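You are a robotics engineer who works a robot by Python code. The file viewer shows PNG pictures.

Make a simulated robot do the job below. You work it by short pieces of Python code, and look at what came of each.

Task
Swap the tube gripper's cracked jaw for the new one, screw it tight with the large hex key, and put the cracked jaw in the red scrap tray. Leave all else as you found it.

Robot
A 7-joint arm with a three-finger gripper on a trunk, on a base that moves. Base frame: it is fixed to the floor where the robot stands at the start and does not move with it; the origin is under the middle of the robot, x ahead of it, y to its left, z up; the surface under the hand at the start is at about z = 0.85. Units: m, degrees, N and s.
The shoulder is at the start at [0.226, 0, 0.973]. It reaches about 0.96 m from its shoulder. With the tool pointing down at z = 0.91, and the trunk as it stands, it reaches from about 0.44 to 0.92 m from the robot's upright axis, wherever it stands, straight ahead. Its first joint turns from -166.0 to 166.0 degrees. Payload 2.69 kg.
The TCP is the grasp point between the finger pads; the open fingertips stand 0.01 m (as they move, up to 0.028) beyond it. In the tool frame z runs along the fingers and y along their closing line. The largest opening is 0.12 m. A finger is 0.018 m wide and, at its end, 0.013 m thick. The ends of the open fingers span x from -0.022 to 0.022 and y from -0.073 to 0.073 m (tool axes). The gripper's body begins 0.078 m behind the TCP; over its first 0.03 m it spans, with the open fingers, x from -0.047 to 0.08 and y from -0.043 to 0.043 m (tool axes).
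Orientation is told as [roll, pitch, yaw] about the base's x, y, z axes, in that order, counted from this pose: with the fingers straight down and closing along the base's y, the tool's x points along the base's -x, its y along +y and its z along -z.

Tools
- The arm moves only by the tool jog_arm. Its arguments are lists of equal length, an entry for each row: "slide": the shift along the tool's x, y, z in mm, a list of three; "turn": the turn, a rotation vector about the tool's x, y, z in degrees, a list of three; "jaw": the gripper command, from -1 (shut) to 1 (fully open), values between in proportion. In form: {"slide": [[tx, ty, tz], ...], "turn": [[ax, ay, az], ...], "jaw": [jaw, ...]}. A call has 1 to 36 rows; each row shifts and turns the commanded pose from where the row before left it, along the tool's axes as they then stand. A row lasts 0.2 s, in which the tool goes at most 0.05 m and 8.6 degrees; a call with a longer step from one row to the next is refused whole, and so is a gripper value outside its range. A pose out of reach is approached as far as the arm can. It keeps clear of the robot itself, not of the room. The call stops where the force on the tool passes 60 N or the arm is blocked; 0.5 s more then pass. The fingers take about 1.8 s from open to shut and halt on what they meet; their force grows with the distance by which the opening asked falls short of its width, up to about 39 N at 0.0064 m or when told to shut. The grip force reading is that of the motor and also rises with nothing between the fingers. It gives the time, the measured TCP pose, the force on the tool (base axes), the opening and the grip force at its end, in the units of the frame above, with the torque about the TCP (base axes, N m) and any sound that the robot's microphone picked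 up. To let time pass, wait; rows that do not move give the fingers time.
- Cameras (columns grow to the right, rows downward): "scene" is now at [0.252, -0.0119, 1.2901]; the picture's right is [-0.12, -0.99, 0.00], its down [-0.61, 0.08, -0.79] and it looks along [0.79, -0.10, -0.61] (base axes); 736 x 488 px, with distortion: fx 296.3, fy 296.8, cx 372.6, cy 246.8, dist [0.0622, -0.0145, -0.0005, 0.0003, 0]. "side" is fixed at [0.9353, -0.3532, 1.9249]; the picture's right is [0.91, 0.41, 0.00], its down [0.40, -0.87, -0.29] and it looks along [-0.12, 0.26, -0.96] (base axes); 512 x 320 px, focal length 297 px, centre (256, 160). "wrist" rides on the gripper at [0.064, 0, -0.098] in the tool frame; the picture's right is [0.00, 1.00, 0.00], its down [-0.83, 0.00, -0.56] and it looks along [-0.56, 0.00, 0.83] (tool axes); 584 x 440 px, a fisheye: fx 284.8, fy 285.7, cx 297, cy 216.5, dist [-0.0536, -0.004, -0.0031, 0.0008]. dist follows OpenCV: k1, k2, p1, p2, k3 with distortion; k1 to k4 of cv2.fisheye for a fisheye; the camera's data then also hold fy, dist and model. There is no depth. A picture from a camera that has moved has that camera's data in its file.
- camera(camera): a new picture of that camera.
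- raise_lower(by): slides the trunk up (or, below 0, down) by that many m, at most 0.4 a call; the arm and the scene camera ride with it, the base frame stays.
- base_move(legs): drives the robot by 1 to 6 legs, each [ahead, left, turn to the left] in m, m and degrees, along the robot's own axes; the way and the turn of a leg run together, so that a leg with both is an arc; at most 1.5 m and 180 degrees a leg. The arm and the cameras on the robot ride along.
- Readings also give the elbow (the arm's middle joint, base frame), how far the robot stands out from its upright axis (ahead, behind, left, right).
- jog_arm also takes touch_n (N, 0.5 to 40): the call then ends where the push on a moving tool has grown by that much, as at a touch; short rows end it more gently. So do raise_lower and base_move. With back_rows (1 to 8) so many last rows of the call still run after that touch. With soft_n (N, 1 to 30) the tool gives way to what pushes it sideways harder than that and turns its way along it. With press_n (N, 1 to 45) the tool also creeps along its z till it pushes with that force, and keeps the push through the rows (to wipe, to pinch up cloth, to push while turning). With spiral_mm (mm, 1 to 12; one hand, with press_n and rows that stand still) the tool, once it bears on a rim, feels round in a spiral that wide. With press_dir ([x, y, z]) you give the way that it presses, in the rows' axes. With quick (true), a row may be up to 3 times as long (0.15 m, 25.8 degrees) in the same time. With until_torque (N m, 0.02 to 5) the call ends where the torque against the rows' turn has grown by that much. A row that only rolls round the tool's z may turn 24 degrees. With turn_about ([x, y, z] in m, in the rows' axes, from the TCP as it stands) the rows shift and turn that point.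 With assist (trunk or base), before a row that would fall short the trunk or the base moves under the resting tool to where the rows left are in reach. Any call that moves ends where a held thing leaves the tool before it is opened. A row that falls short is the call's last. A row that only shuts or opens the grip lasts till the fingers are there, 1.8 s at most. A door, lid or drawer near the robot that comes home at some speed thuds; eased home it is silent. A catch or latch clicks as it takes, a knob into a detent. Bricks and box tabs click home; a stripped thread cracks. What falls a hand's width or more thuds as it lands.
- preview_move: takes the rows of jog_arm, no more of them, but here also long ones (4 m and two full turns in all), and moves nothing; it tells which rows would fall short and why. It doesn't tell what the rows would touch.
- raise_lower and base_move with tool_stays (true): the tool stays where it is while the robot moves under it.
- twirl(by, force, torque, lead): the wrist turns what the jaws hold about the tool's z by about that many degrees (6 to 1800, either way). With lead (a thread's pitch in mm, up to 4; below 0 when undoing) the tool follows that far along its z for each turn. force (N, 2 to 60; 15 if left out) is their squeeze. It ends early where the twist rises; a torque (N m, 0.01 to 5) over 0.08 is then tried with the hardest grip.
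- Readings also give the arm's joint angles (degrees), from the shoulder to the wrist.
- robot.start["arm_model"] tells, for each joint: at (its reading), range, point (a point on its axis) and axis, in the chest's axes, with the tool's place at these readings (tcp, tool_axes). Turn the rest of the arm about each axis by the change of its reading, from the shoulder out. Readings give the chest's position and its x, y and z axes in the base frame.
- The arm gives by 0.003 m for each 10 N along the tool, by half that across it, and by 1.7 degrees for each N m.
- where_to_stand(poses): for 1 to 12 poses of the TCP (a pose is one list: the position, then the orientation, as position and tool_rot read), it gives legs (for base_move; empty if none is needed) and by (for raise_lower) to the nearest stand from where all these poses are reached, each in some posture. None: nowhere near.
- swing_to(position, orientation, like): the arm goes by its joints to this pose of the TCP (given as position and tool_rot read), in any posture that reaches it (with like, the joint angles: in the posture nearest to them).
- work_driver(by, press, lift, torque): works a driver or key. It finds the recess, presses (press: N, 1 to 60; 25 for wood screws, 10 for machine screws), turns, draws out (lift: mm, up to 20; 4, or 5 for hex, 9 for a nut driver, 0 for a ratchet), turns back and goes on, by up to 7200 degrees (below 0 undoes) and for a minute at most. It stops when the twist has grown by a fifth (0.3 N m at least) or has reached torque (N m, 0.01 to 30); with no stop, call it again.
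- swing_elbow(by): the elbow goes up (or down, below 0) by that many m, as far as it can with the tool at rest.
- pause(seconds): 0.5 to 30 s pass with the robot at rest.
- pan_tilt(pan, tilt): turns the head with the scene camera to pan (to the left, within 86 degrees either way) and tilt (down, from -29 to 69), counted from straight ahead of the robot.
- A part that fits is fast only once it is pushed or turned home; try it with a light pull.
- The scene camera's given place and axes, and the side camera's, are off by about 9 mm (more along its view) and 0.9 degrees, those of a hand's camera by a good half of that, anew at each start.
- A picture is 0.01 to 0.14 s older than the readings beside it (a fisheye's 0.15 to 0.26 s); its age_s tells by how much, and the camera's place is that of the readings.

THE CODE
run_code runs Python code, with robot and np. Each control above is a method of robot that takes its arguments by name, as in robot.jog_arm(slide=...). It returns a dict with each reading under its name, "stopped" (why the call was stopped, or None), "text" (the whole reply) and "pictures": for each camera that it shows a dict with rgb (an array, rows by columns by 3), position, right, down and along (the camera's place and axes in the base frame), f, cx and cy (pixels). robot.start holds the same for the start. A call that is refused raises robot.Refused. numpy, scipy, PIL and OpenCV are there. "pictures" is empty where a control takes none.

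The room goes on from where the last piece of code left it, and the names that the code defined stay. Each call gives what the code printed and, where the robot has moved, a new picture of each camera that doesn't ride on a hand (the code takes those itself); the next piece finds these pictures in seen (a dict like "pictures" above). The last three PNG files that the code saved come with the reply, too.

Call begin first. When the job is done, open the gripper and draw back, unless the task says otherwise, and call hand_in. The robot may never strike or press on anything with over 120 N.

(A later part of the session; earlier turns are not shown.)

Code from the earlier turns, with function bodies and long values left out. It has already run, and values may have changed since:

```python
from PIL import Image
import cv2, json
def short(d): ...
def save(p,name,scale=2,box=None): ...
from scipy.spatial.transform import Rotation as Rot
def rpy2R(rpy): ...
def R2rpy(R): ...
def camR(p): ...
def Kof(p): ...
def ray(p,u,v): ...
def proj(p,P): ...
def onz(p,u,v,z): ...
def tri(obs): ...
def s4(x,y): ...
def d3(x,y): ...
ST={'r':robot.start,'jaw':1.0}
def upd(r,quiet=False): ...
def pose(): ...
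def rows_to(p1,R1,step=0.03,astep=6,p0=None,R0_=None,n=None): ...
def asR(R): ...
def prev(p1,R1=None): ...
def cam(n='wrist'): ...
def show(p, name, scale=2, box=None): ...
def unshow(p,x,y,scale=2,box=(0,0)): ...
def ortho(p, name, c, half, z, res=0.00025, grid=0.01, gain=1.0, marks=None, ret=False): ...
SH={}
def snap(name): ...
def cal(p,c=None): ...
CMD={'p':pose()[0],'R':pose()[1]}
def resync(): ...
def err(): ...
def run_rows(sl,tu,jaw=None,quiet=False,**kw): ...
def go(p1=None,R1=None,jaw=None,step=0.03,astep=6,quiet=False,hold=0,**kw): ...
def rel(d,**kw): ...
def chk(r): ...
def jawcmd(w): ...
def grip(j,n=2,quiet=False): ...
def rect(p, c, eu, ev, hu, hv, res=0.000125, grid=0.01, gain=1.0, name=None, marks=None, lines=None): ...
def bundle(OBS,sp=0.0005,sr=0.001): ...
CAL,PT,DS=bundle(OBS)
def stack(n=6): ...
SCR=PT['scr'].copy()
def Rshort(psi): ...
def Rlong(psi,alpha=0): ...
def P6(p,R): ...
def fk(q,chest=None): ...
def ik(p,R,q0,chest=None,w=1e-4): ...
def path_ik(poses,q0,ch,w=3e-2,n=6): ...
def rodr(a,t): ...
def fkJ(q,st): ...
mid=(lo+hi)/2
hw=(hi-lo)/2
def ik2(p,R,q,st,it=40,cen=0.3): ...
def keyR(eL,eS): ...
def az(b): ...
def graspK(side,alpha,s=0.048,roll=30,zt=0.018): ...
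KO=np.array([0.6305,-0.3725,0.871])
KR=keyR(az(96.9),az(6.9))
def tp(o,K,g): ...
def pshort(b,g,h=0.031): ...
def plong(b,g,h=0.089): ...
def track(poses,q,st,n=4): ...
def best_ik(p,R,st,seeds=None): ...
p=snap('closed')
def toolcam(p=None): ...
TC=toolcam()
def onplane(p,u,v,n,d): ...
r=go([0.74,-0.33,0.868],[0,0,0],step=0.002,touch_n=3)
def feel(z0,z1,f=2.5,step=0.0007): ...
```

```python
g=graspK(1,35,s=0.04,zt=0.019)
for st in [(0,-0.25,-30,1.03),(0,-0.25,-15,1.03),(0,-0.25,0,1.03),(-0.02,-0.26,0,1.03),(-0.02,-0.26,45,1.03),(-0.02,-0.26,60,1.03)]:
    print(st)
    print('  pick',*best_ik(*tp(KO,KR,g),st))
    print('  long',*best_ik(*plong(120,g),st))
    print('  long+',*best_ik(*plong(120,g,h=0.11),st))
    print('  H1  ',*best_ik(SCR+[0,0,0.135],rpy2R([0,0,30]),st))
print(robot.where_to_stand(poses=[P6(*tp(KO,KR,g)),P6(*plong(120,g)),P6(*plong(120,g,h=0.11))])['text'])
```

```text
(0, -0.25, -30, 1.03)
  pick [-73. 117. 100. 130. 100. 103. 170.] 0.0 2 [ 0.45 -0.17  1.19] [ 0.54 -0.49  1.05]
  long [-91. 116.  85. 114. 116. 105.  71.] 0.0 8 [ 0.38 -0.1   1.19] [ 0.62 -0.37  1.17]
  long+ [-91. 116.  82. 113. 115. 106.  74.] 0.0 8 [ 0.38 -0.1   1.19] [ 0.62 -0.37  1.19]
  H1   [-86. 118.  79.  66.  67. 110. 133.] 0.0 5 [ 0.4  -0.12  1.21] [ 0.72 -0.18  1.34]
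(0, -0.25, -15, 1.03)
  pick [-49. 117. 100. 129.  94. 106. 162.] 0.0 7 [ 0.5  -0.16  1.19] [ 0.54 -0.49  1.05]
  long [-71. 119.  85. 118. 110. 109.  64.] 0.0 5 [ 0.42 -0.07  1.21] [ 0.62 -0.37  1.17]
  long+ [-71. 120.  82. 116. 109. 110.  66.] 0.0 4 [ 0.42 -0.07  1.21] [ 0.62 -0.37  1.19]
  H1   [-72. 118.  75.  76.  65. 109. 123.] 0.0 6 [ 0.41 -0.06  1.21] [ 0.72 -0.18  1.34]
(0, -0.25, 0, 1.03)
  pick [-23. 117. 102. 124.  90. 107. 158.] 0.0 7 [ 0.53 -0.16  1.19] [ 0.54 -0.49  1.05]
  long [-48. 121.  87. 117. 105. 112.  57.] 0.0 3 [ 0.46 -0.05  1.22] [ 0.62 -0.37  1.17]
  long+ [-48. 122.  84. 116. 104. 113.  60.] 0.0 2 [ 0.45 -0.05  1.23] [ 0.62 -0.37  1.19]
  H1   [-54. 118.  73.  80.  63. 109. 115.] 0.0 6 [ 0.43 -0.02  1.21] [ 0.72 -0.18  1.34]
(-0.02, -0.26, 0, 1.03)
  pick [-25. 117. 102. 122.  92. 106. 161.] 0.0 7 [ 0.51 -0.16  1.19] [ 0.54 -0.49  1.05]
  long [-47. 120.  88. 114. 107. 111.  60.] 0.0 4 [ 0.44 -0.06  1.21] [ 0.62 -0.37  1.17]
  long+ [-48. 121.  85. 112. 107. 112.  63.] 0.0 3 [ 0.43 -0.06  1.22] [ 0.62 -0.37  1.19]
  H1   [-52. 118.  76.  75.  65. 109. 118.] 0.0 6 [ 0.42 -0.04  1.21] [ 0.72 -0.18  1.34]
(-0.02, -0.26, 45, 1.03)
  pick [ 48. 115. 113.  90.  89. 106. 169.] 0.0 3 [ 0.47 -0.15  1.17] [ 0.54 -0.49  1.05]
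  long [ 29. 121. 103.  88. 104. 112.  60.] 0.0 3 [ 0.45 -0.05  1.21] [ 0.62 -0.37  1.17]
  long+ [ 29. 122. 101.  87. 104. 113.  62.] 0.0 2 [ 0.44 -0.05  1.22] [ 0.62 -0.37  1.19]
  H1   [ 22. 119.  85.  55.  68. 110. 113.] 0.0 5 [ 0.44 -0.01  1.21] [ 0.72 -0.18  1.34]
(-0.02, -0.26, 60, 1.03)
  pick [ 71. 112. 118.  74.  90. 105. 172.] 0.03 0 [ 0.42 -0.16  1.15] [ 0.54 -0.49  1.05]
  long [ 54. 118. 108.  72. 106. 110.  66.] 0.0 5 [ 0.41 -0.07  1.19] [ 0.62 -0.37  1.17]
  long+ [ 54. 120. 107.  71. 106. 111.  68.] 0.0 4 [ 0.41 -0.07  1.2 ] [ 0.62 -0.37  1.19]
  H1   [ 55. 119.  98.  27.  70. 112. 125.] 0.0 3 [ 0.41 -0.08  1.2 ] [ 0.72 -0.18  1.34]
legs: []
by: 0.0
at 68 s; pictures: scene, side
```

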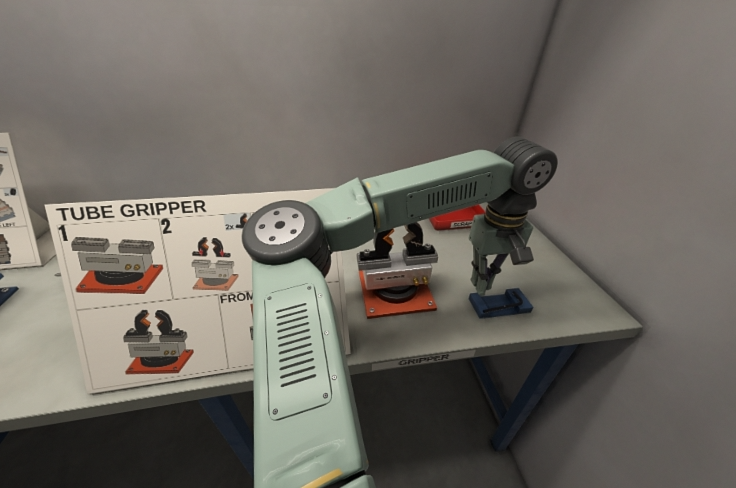

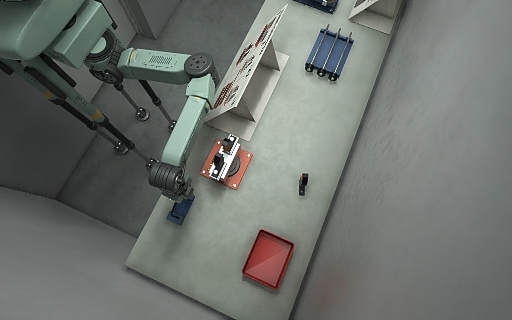

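```python
chk(go([0.64,-0.28,1.03],[0,0,0],quiet=True))
r=upd(robot.base_move(legs=[[-0.01,-0.245,0]],tool_stays=True)); print(r['text'])
r=upd(robot.base_move(legs=[[0,0,-6]],tool_stays=True)); print(r['text']); resync()
upd(robot.pan_tilt(pan=5,tilt=38),True);
```

```text
t 74.2 pos [0.6384, -0.2803, 1.028] rot [-0.1, 0.5, -0.2] F [0.4, -0.6, -0.2] T [0.02, 0.01, -0.03] w 0.006 g 0.1  
time_s: 74.2
position: [0.6384, -0.2803, 1.028]
tool_rot: [-0.1, 0.5, -0.2]
wrist_force: [0.4, -0.6, -0.2]
torque: [0.02, 0.01, -0.03]
gripper_width: 0.006
grasp_force: 0.1
joint angles: [-49.3, 102.2, 62.0, 105.9, 68.7, 112.6, 116.0]
elbow: [0.4668, 0.0002, 1.1162]
trunk travel left (down, up): [-0.6, 0.013]
robot x, y, heading: [-0.0076, -0.2425, -0.4]
stands out: [0.7, 0.306, 0.315, 0.306]
chest position: [0.1157, -0.2407, 1.0231]
chest axes: [[1.0, -0.0027, -0.0002], [0.0027, 1.0, -0.0002], [0.0002, 0.0002, 1.0]]
head pan, tilt: [-7.1, 37.6]
t 75.7 pos [0.6381, -0.2777, 1.0298] rot [-0.1, 0.2, 0.0] F [0.0, -0.3, -0.6] T [0.01, 0.03, 0.01] w 0.006 g 0.1  
time_s: 75.7
position: [0.6381, -0.2777, 1.0298]
tool_rot: [-0.1, 0.2, 0.0]
wrist_force: [0.0, -0.3, -0.6]
torque: [0.01, 0.03, 0.01]
gripper_width: 0.006
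grasp_force: 0.1
joint angles: [-57.5, 100.4, 60.6, 106.1, 70.1, 114.6, 118.3]
elbow: [0.4562, -0.0098, 1.1038]
trunk travel left (down, up): [-0.6, 0.013]
robot x, y, heading: [-0.0116, -0.2402, -6.1]
stands out: [0.701, 0.306, 0.351, 0.306]
chest position: [0.1137, -0.2547, 1.0242]
chest axes: [[0.9944, -0.1054, 0.0], [0.1054, 0.9944, 0.0], [0.0, 0.0, 1.0]]
head pan, tilt: [-7.1, 37.6]
at 77 s; pictures: scene, side
```

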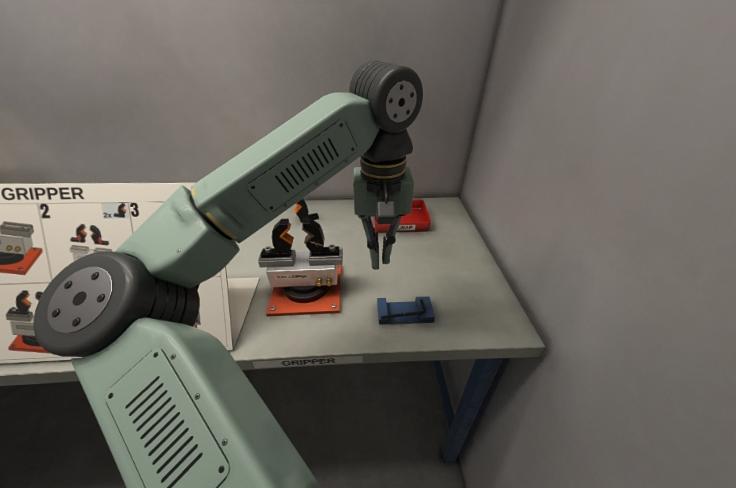

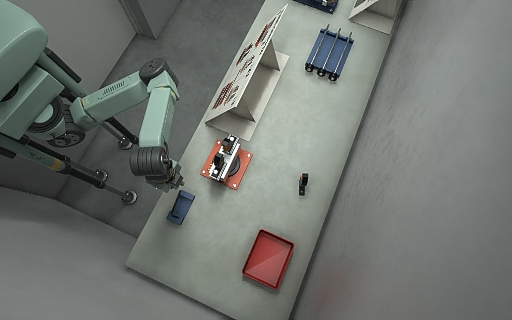

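```python
def prevs(poses):
    sl=[];tu=[];p0,Ra=CMD['p'],CMD['R']
    for p,R in poses:
        a,b=rows_to(p,R,p0=p0,R0_=Ra,n=max(1,36//len(poses) if len(poses)>6 else 5)); sl+=a;tu+=b;p0,Ra=np.array(p),R
    r=robot.preview_move(slide=sl,turn=tu,jaw=[ST['jaw']]*len(sl)); print(r['text']); return r
G=graspK(1,35,s=0.041,zt=0.019)
pp,Rp=tp(KO,KR,G); print(pp,R2rpy(Rp),Rp)
pl,Rl=plong(120,G); print(pl,R2rpy(Rl))
prevs([(pp+[0,0,0.06],Rp),(pp,Rp),(pp+[0,0,0.08],Rp),(pl+[0,-0.08,0.04],Rl),(pl+[0,0,0.02],Rl),(pl,Rl)]);
```

```text
[ 0.6192 -0.3436  0.8845] [ 35.1767  29.784  -63.8047] [[-0.3831  0.8598  0.3377]
 [ 0.7788  0.104   0.6186]
 [ 0.4967  0.5    -0.7094]]
[ 0.7171 -0.1981  1.0314] [  0. -55.  60.]
would fall short: row 19, 20, 21 (row 19: joint 2, 6 at its end (1 is at the shoulder); short by 0.008 m and 7.0 degrees; another posture of the arm reaches the last pose; with assist the robot looks for a place from which the rows are in reach)
at 77 s; pictures: scene, side
```

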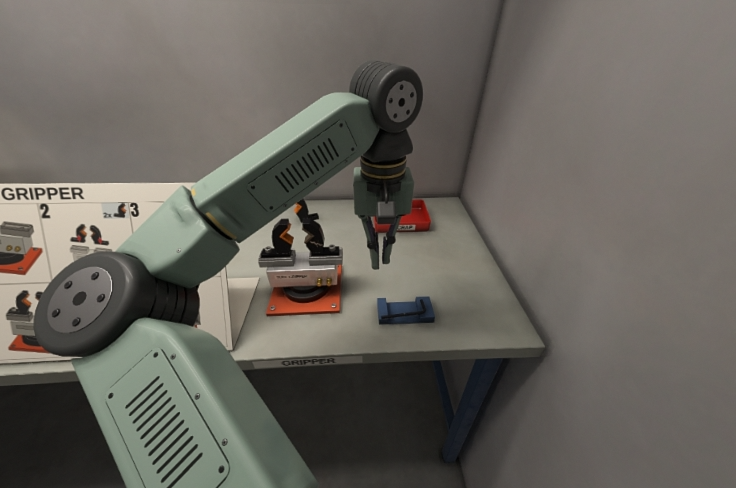

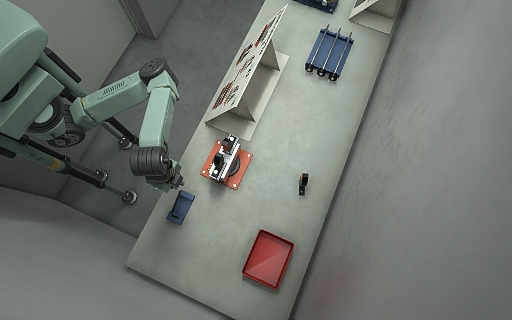

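```python
chk(go(pp+[0,0.04,0.08],Rp,jaw=jawcmd(0.013),astep=5))
chk(go(pp-Rp[:,2]*0.04,Rp,step=0.015))
def keypts(o,K,LL=0.093,LS=0.034):
    return np.array([o+K@np.array(v) for v in [(LL,0,0),(0.07,0,0),(0.041,0,0),(0.02,0,0),(0,0,0),(0,0.02,0),(0,LS,0)]])
def overlay(p,P,name,scale=3,box=None,gain=1.4,calib=True,col=(255,0,255)):
    q=cal(p) if calib else p
    h,w=p['rgb'].shape[:2]; box=box or (0,0,w,h)
    im=Image.fromarray((255*(p['rgb'][::-1,::-1]/255.)**(1/gain)).astype(np.uint8)).crop(box)
    im=np.array(im.resize((int(im.width*scale),int(im.height*scale)),Image.BICUBIC))
    if P is not None and len(P):
      for u,v in np.atleast_2d(proj(q,P)):
        x=((w-1-u)-box[0]+0.5)*scale-0.5;y=((h-1-v)-box[1]+0.5)*scale-0.5
        cv2.drawMarker(im,(int(round(x)),int(round(y))),col,cv2.MARKER_CROSS,9,1)
    if name: Image.fromarray(im).save(name)
    return im
p=snap('pre'); overlay(p,np.vstack([keypts(KO,KR),PT['rFL'],PT['rFR'],PT['rNR'],PT['dot'],PT['FR']]),'w1.png',2.5);
```

```text
t 80.7 pos [0.6195, -0.3049, 0.9644] rot [35.2, 29.9, -63.9] F [-0.6, -0.6, 0.1] T [-0.03, 0.02, -0.01] w 0.0133 g 0.1  
    err [ 0.3 -1.3 -0.1] [ 0.11  0.03 -0.11] elbow [0.4829, -0.0992, 1.1958] q [-44.1, 117.9, 85.3, 126.1, 89.1, 115.5, 170.1]
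t 82.3 pos [0.605, -0.3705, 0.9128] rot [35.2, 30.1, -63.7] F [-0.6, -0.9, -0.6] T [0.01, -0.01, -0.02] w 0.0133 g 0.1  
    err [-0.6 -2.2 -0.1] [0.29 0.12 0.09] elbow [0.5284, -0.1656, 1.1693] q [-29.7, 114.2, 94.3, 123.3, 88.8, 115.4, 158.8]
at 83 s; pictures: scene, side, w1.png
```

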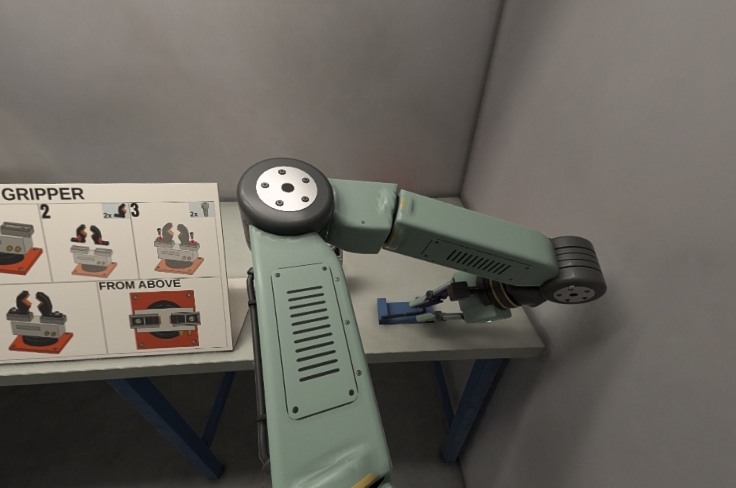

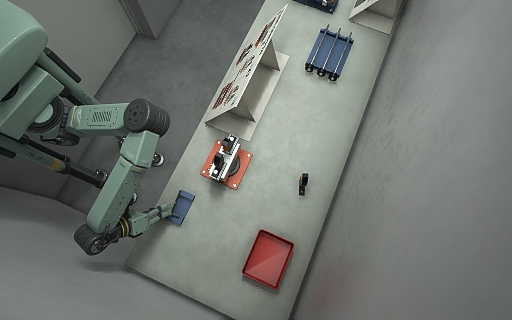

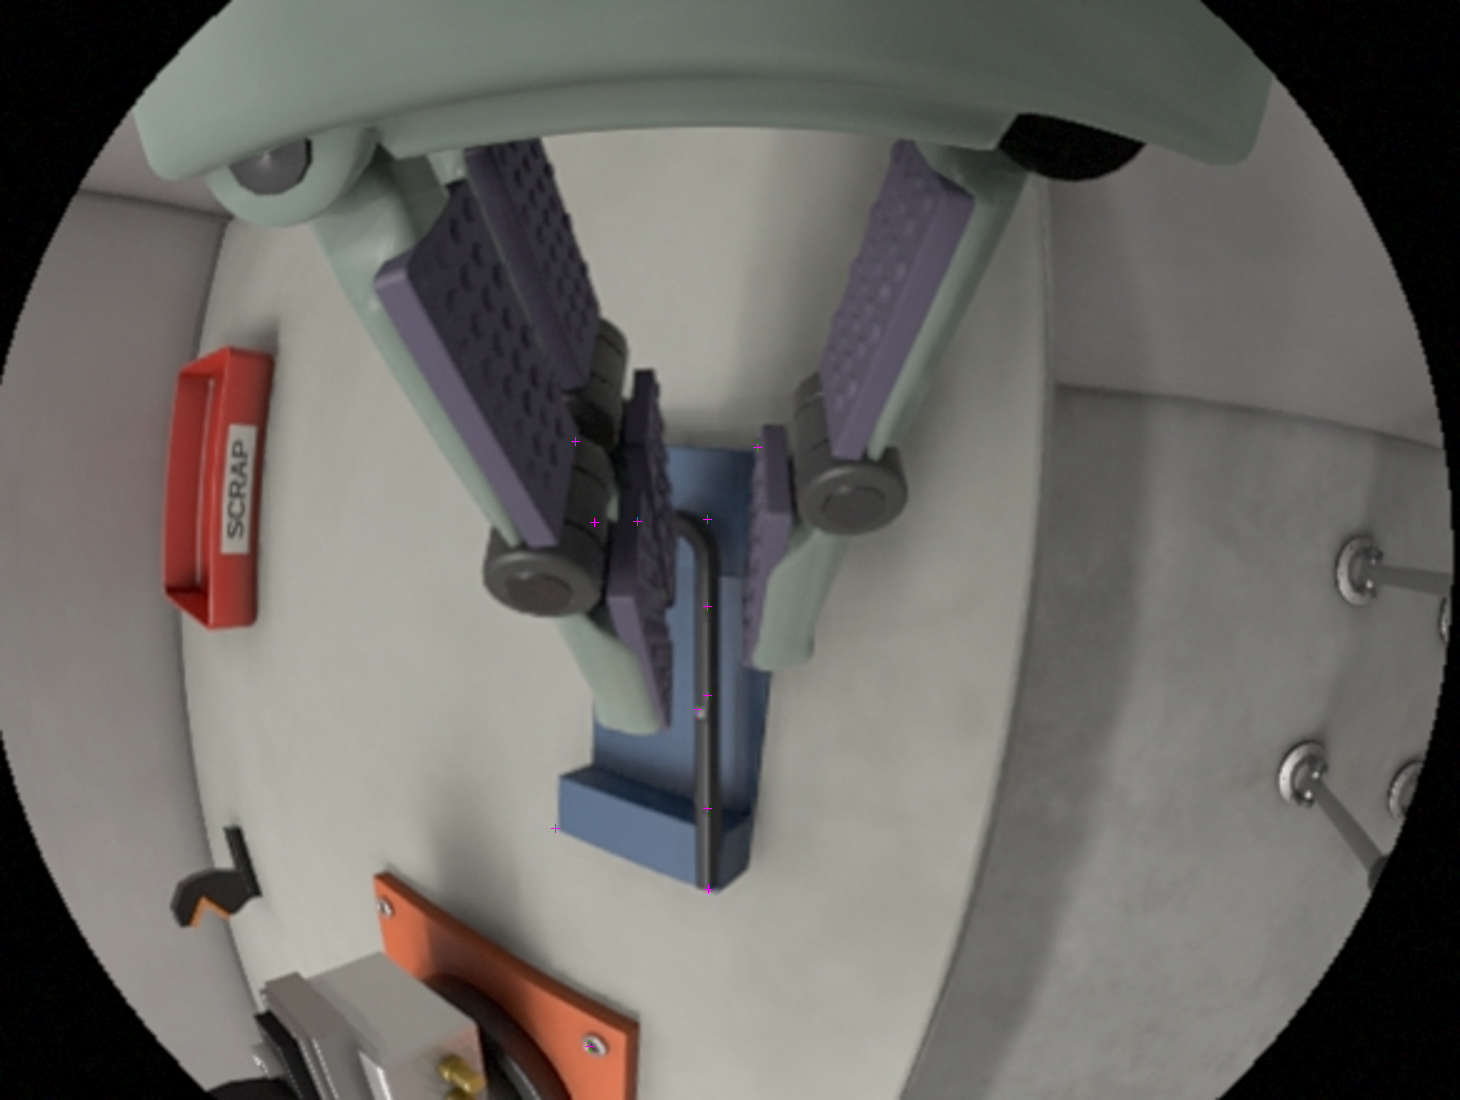

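```python
def trim(k=0.5):
    e=err(); CMD['p']=CMD['p']+k*e[0]/1000; CMD['R']=Rot.from_rotvec(np.radians(e[1])*k*0.5).as_matrix()@CMD['R']
trim(0.7)
chk(go(pp-Rp[:,2]*0.012,Rp,step=0.008))
r=go(pp,Rp,step=0.001,touch_n=2.5)
p=snap('pre2'); overlay(p,np.vstack([keypts(KO,KR),PT['rFL'],PT['rFR'],PT['rNR'],PT['dot'],PT['FR']]),'w1.png',4,(180,140,400,400));
tP,tR=pose(); print((keypts(KO,KR)-tP)@tR*1000)
```

```text
t 84.0 pos [0.6155, -0.3504, 0.8916] rot [35.2, 29.8, -63.9] F [0.6, -0.6, -0.1] T [-0.02, -0.02, 0.03] w 0.0133 g 0.1  
    err [ 0.4  0.6 -1.4] [ 0.02 -0.01 -0.11] elbow [0.527, -0.1476, 1.1617] q [-32.4, 113.0, 96.7, 124.5, 92.4, 113.1, 160.1]
t 87.3 pos [0.618, -0.3437, 0.8848] rot [35.0, 29.8, -63.8] F [-1.0, 0.4, -0.1] T [0.01, 0.02, -0.02] w 0.0133 g 0.0 STOP: stopped in row 12: the force on the tool changed by as much as was asked; the commanded pose now lies on the row's line, as far along as the tool got
    err [0. 0. 0.] [0. 0. 0.] elbow [0.5286, -0.1455, 1.1579] q [-33.4, 112.7, 97.6, 124.9, 93.7, 112.2, 160.6]
[[ 41.9556   0.7435  49.6687]
 [ 23.1565   0.7881  36.4177]
 [ -0.5469   0.8444  19.7099]
 [-17.7113   0.8852   7.6112]
 [-34.0584   0.924   -3.9114]
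 [-39.7831  18.2536   4.2686]
 [-43.7904  30.3843   9.9945]]
at 88 s; pictures: scene, side, w1.png
```

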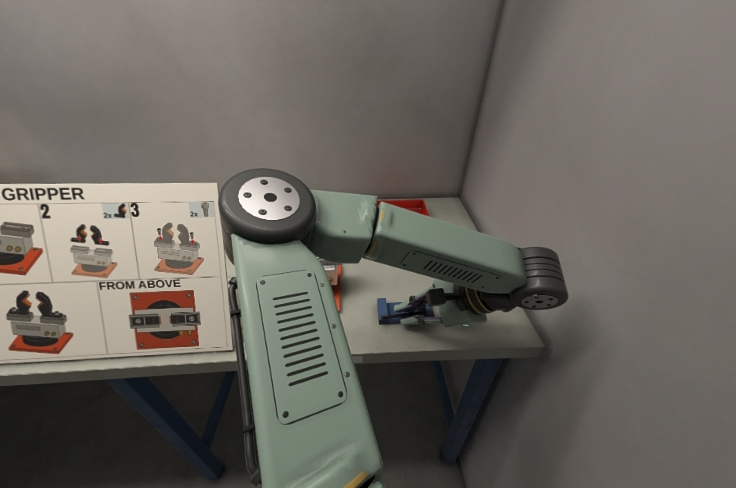

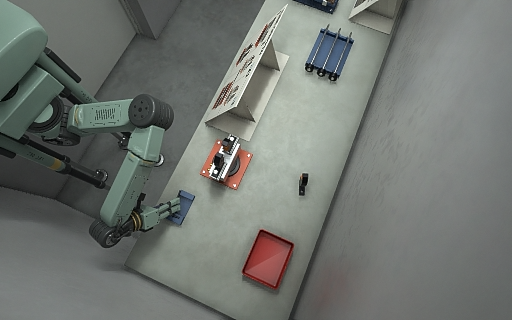

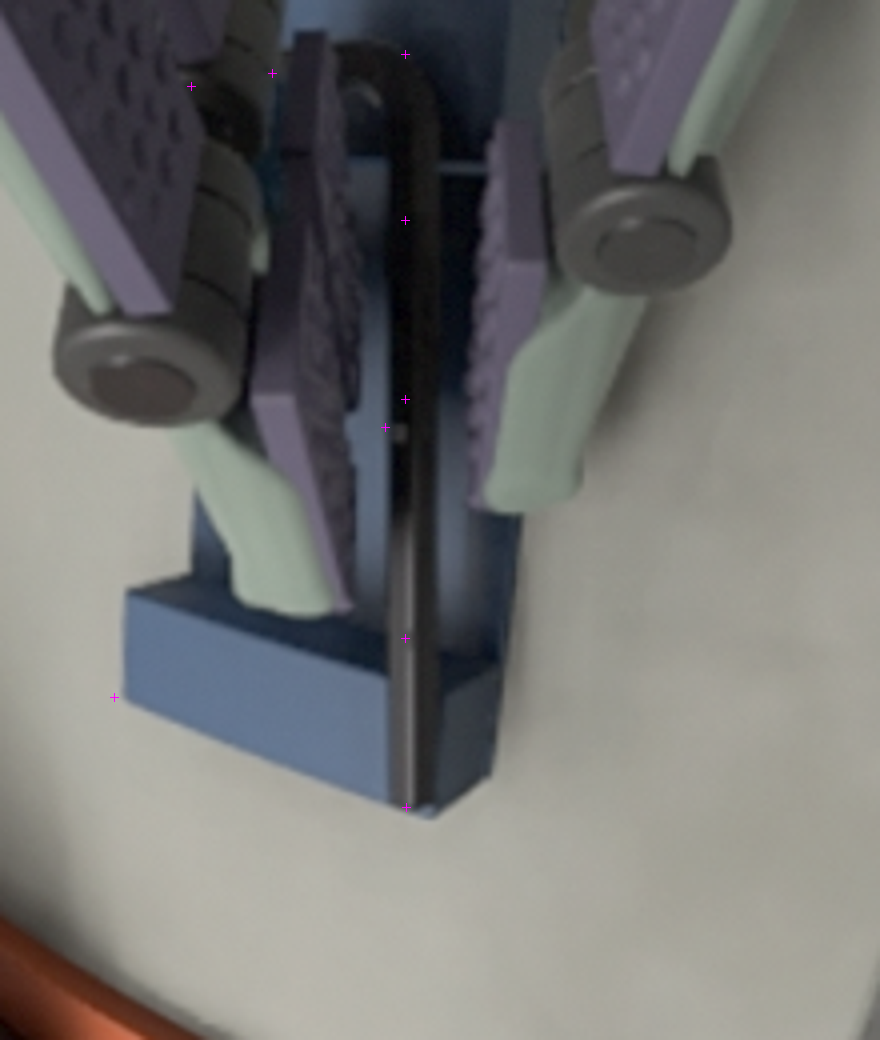

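```python
grip(jawcmd(0.008),2); grip(jawcmd(0.003),2); r=grip(-1,3)
p=snap('g0'); a=overlay(p,keypts(KO,KR),None,3,(180,140,400,400))
r=rel([0,0,0.015],step=0.003)
p=snap('g1'); b=overlay(p,None,None,3,(180,140,400,400))
Image.fromarray(np.hstack([a,b])).save('w1.png')
```

```text
t 88.5 pos [0.618, -0.3437, 0.8848] rot [35.1, 29.9, -63.9] F [-0.5, 0.5, 0.2] T [-0.02, 0.02, 0.02] w 0.0082 g 0.1  
t 89.7 pos [0.6181, -0.3437, 0.8849] rot [35.1, 29.9, -63.9] F [0.6, 0.1, 0.5] T [-0.03, 0.02, -0.01] w 0.0065 g 26.4  
t 90.5 pos [0.6181, -0.3437, 0.8849] rot [35.1, 29.9, -63.9] F [-0.3, 0.2, -0.3] T [-0.04, 0.07, -0.01] w 0.0065 g 37.6  
t 92.5 pos [0.6208, -0.3433, 0.8995] rot [35.2, 30.0, -63.9] F [0.1, 0.1, -0.3] T [0.02, 0.0, 0.01] w 0.0065 g 37.6  
    err [ 2.8  0.4 -0.3] [ 0.26 -0.07 -0.2 ] elbow [0.5231, -0.1436, 1.1652] q [-33.9, 113.9, 95.8, 124.5, 92.3, 112.8, 161.7]
at 93 s; pictures: scene, side, w1.png
```

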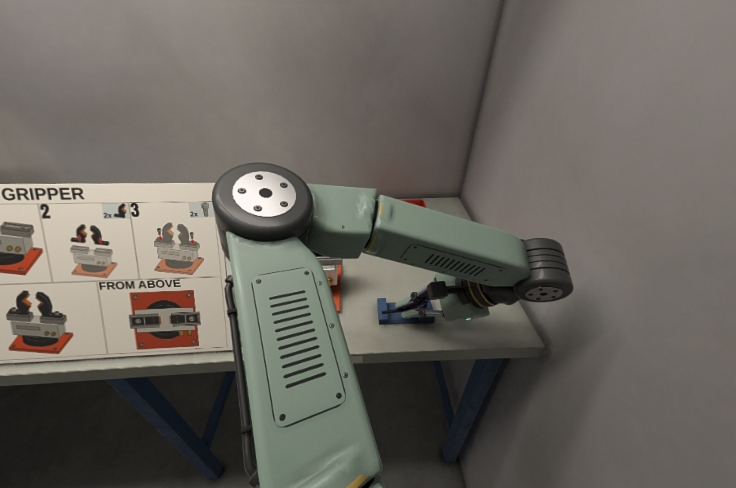

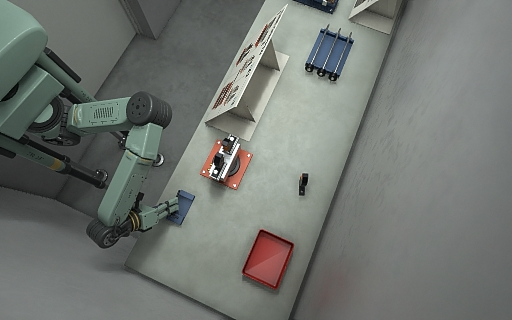

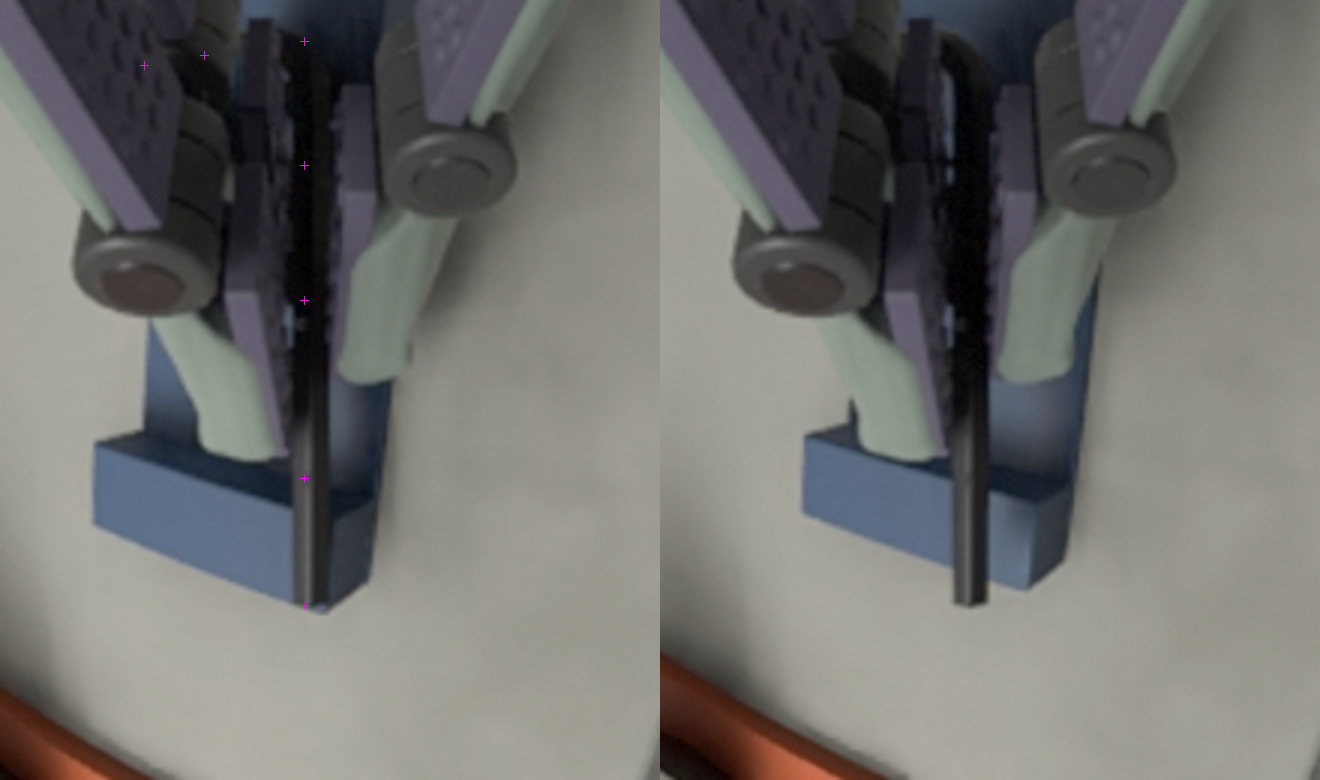

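```python
trim(0.5)
PICK=(np.array([0.619,-0.3437,0.8847]),Rp.copy())
R90=plong(90,G)[1]
way=[(pp+[0,0.03,0.10],Rp),(np.array([0.645,-0.23,1.06]),R90),(pl+[-0.03,-0.005,0.025],Rl),(pl+[0,0,0.022],Rl)]
r=prevs(way+[(pl,Rl)])
if 'every row' in r['text']:
    for w in way[:3]: chk(go(*w,astep=5,step=0.02)); trim(0.3)
    p=snap('l0'); overlay(p,[SCR],'w1.png',2.5)
```

```text
every row is in reach
t 94.5 pos [0.6199, -0.314, 0.9846] rot [35.1, 29.7, -63.9] F [0.1, 0.0, -0.6] T [0.04, -0.04, 0.02] w 0.0065 g 37.9  
    err [ 0.7 -0.4  0.1] [-0.1   0.02 -0.06] elbow [0.4821, -0.1074, 1.208] q [-43.1, 120.5, 83.9, 124.0, 86.4, 115.4, 171.3]
t 99.7 pos [0.6444, -0.2308, 1.0603] rot [-0.5, -55.4, 30.4] F [0.7, 0.1, 0.6] T [0.01, -0.02, -0.03] w 0.0065 g 37.5  
    err [-0.6 -0.8  0.3] [-0.05 -0.49 -0.01] elbow [0.3781, 0.0232, 1.1718] q [-71.5, 111.5, 62.1, 138.9, 109.4, 105.7, 79.3]
t 101.7 pos [0.6862, -0.2029, 1.0572] rot [0.2, -55.2, 59.7] F [0.3, 0.4, 0.0] T [-0.02, -0.01, 0.02] w 0.0065 g 36.9  
    err [-0.9  0.2  0.8] [ 0.23 -0.   -0.14] elbow [0.4263, -0.0489, 1.2188] q [-58.2, 122.0, 79.8, 119.2, 103.0, 115.3, 60.1]
at 102 s; pictures: scene, side, w1.png
```

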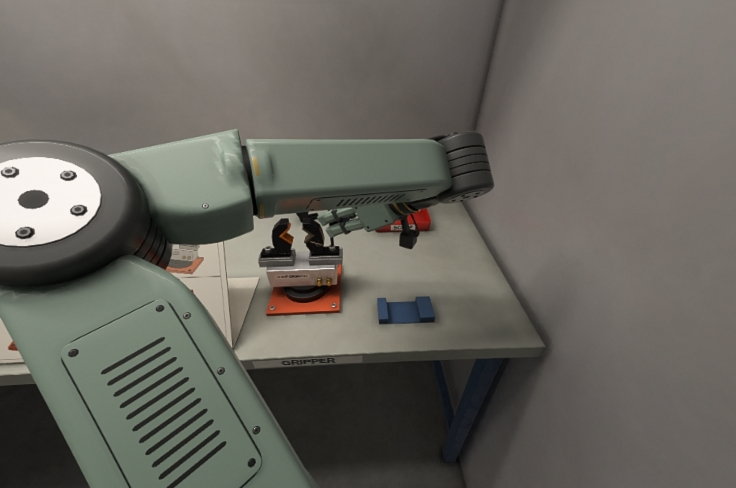

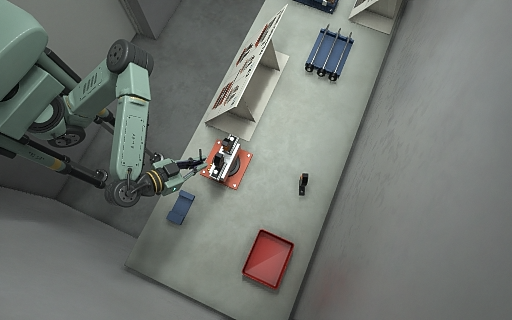

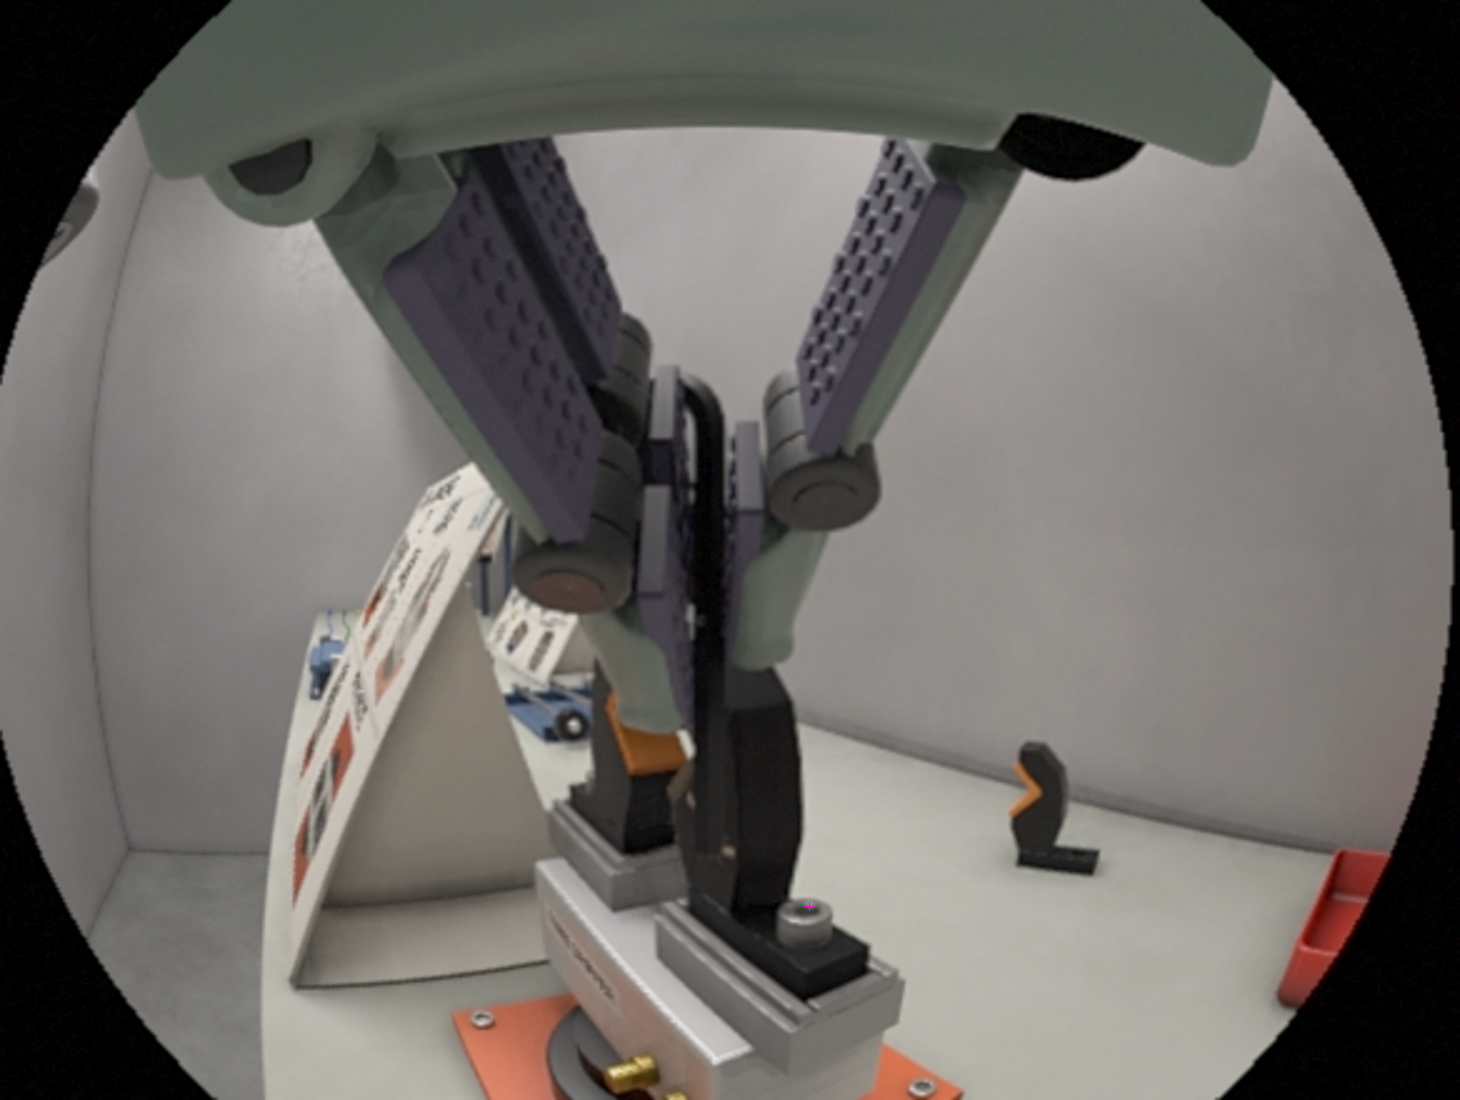

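```python
TIP=np.array([0.042,0.0,0.0495])
def tip_go(P,R,tip=None,**kw):
    tip=TIP if tip is None else tip
    return go(np.array(P)-R@tip,R,**kw)
def tipnow(tip=None):
    p,R=pose(); return p+R@(TIP if tip is None else tip)
chk(tip_go(SCR+[0,0,0.018],Rl,step=0.008)); trim(0.3)
r=tip_go(SCR+[0,0,0.005],Rl,step=0.002,touch_n=3)
snap('l1'); p=stack(4); SH['l1']=p; print(tipnow()); overlay(p,[SCR,tipnow()],'w1.png',8,(230,310,340,420),gain=1.8);
```

```text
t 103.4 pos [0.7157, -0.1992, 1.0538] rot [0.2, -55.0, 59.7] F [-0.8, -0.2, -0.3] T [-0.01, -0.01, -0.01] w 0.0065 g 37.6  
    err [-1.  -0.3  0.5] [ 0.06  0.1  -0.14] elbow [0.4363, -0.0547, 1.215] q [-56.0, 121.6, 83.2, 114.5, 105.8, 112.9, 62.8]
t 105.3 pos [0.7159, -0.1979, 1.0394] rot [0.2, -55.2, 59.7] F [-0.1, -0.3, 0.4] T [-0.01, -0.04, 0.04] w 0.0065 g 37.1  
    err [-0.8  1.  -0.9] [ 0.23 -0.   -0.14] elbow [0.44, -0.0503, 1.2081] q [-55.9, 120.8, 84.6, 115.5, 106.6, 112.3, 61.5]
[ 0.7241 -0.1835  0.9767]
at 106 s; pictures: scene, side, w1.png
```

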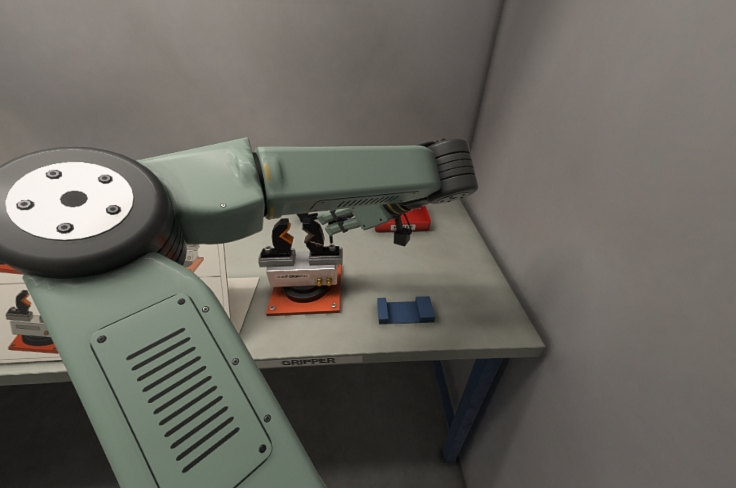

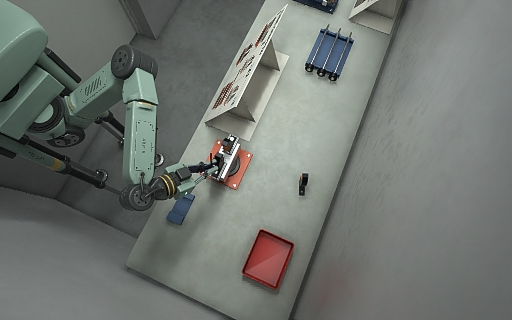

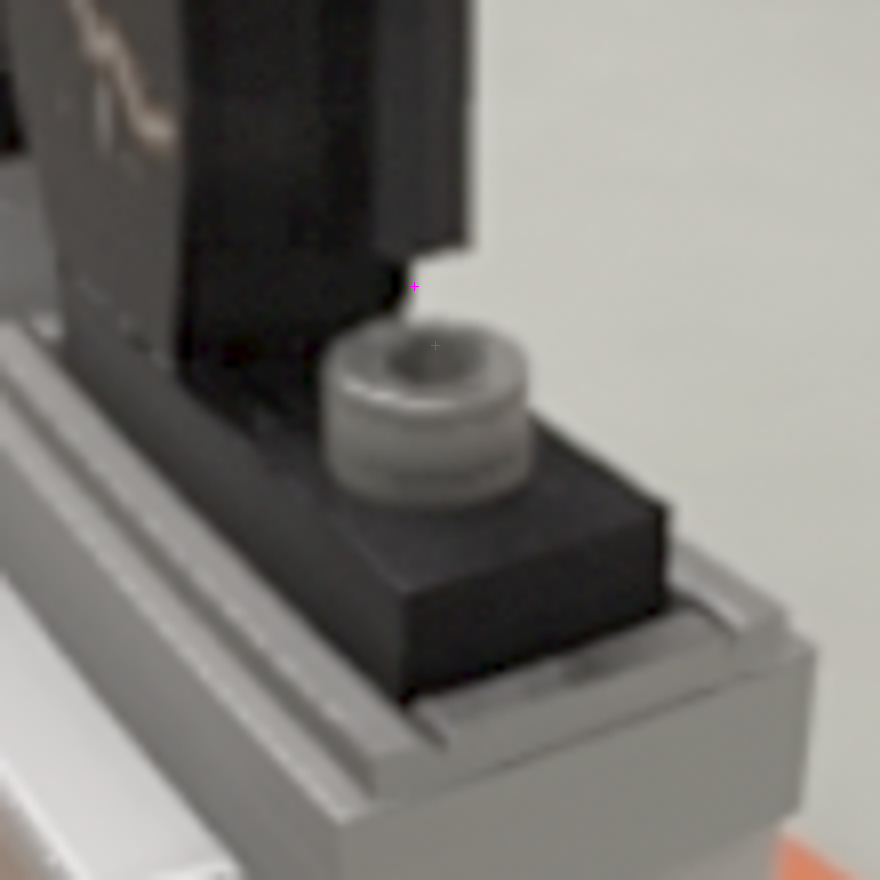

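```python
TC=toolcam()
def crop_scene(P,half=14,scale=16,n=6,gain=1.4):
    ps=[cam('scene') for i in range(n)]; s=ps[0]; rgb=np.mean([q['rgb'].astype(float) for q in ps],0)
    u,v=proj(s,P); u,v=int(u),int(v)
    im=(255*(rgb[v-half*2:v+half,u-half:u+half]/255)**(1/gain)).astype(np.uint8)
    return np.array(Image.fromarray(im).resize((im.shape[1]*scale,im.shape[0]*scale),Image.BICUBIC))
def wcrop(box,scale=8,gain=1.8,n=3,P=None):
    p=stack(n); q=dict(TC); q['rgb']=p['rgb']; return overlay(q,P,None,scale,box,gain,calib=False)
def side_by(ims,name):
    h=max(i.shape[0] for i in ims); Image.fromarray(np.hstack([np.pad(i,((0,h-i.shape[0]),(0,4),(0,0))) for i in ims])).save(name)
BOX=(250,310,320,400)
a=wcrop(BOX,P=[TIP]); s0=crop_scene(SCR)
r=rel([0,0,-0.013],step=0.0005,touch_n=3); print(tipnow())
upd(robot.pause(seconds=0.5))
b=wcrop(BOX); s1=crop_scene(SCR)
side_by([a,b],'w1.png'); side_by([s0,s1],'s.png')
```

```text
t 111.2 pos [0.7156, -0.1975, 1.0304] rot [0.1, -55.3, 59.7] F [0.8, 0.4, 0.7] T [0.04, -0.02, 0.01] w 0.0065 g 37.7 STOP: stopped in row 25: the force on the tool changed by as much as was asked; the commanded pose now lies on the row's line, as far along as the tool got
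    err [0. 0. 0.] [0. 0. 0.] elbow [0.4421, -0.0534, 1.2066] q [-55.6, 120.3, 85.6, 116.1, 107.2, 112.0, 60.5]
[ 0.724  -0.183   0.9677]
t 111.8 pos [0.7156, -0.1975, 1.0304] rot [0.1, -55.2, 59.7] F [0.5, 0.1, -0.6] T [0.03, -0.06, 0.0] w 0.0065 g 37.3
at 112 s; pictures: scene, side, w1.png, s.png
```

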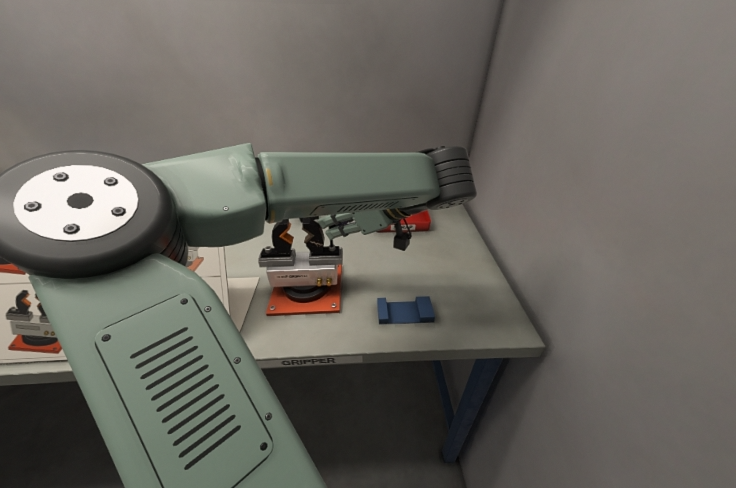

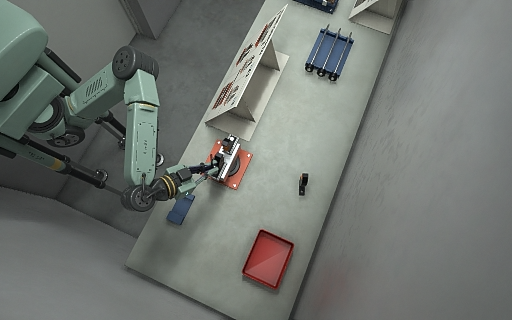

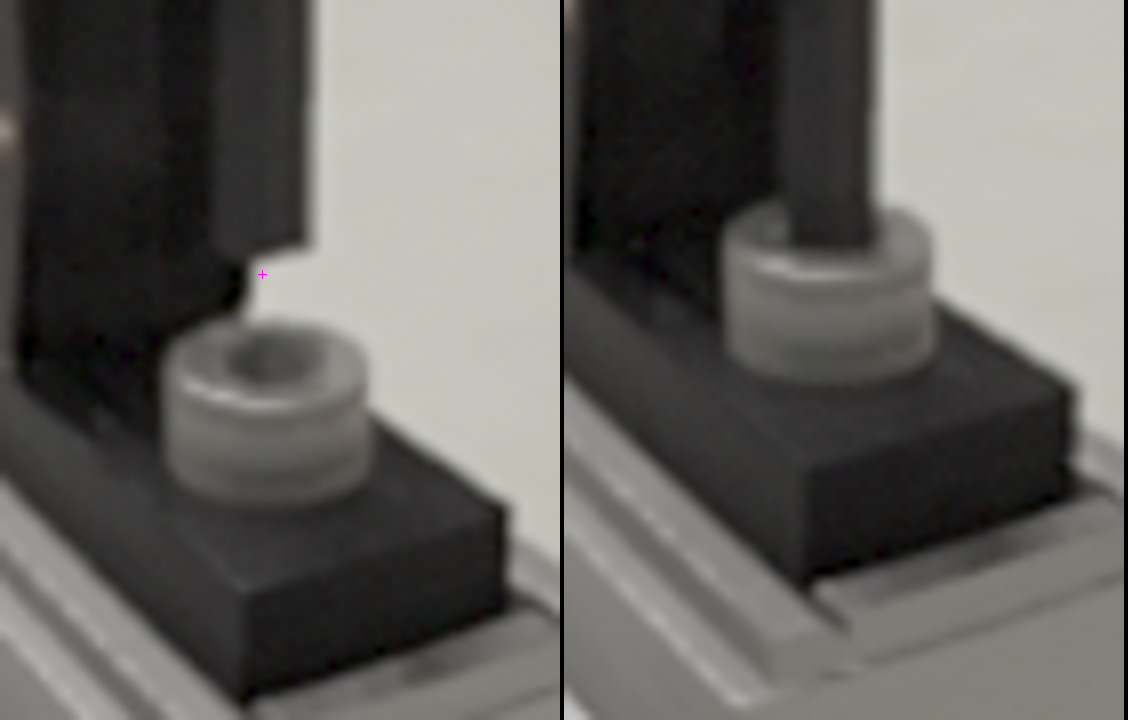

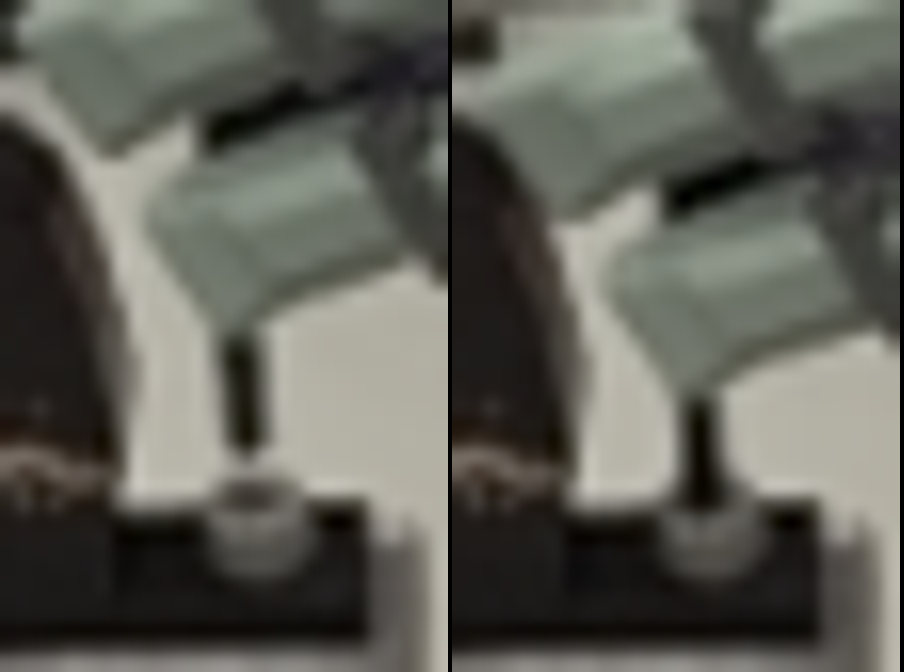

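```python
TIP=np.array([0.040,0.0,0.048])
rel([0,0,0.0012],quiet=True)
rel(-az(60)*0.001,quiet=True,hold=1)
r=rel([0,0,-0.007],step=0.0004,touch_n=3); print(tipnow())
upd(robot.pause(seconds=0.5))
b=wcrop(BOX,P=[TIP]); s1=crop_scene(SCR)
side_by([b,s1],'w1.png')
```

```text
t 114.2 pos [0.7158, -0.1988, 1.0311] rot [0.2, -55.2, 59.7] F [-0.2, 0.2, 0.0] T [-0.01, 0.02, 0.01] w 0.0065 g 37.4 STOP: stopped in row 5: the force on the tool changed by as much as was asked; the commanded pose now lies on the row's line, as far along as the tool got
    err [0. 0. 0.] [0. 0. 0.] elbow [0.44, -0.0564, 1.2066] q [-55.5, 120.4, 85.6, 116.1, 107.0, 112.0, 60.5]
[ 0.724  -0.1844  0.9709]
t 114.7 pos [0.7159, -0.1988, 1.0311] rot [0.2, -55.2, 59.7] F [-0.5, 0.3, -0.1] T [-0.04, 0.01, -0.01] w 0.0065 g 37.4
at 115 s; pictures: scene, side, w1.png
```

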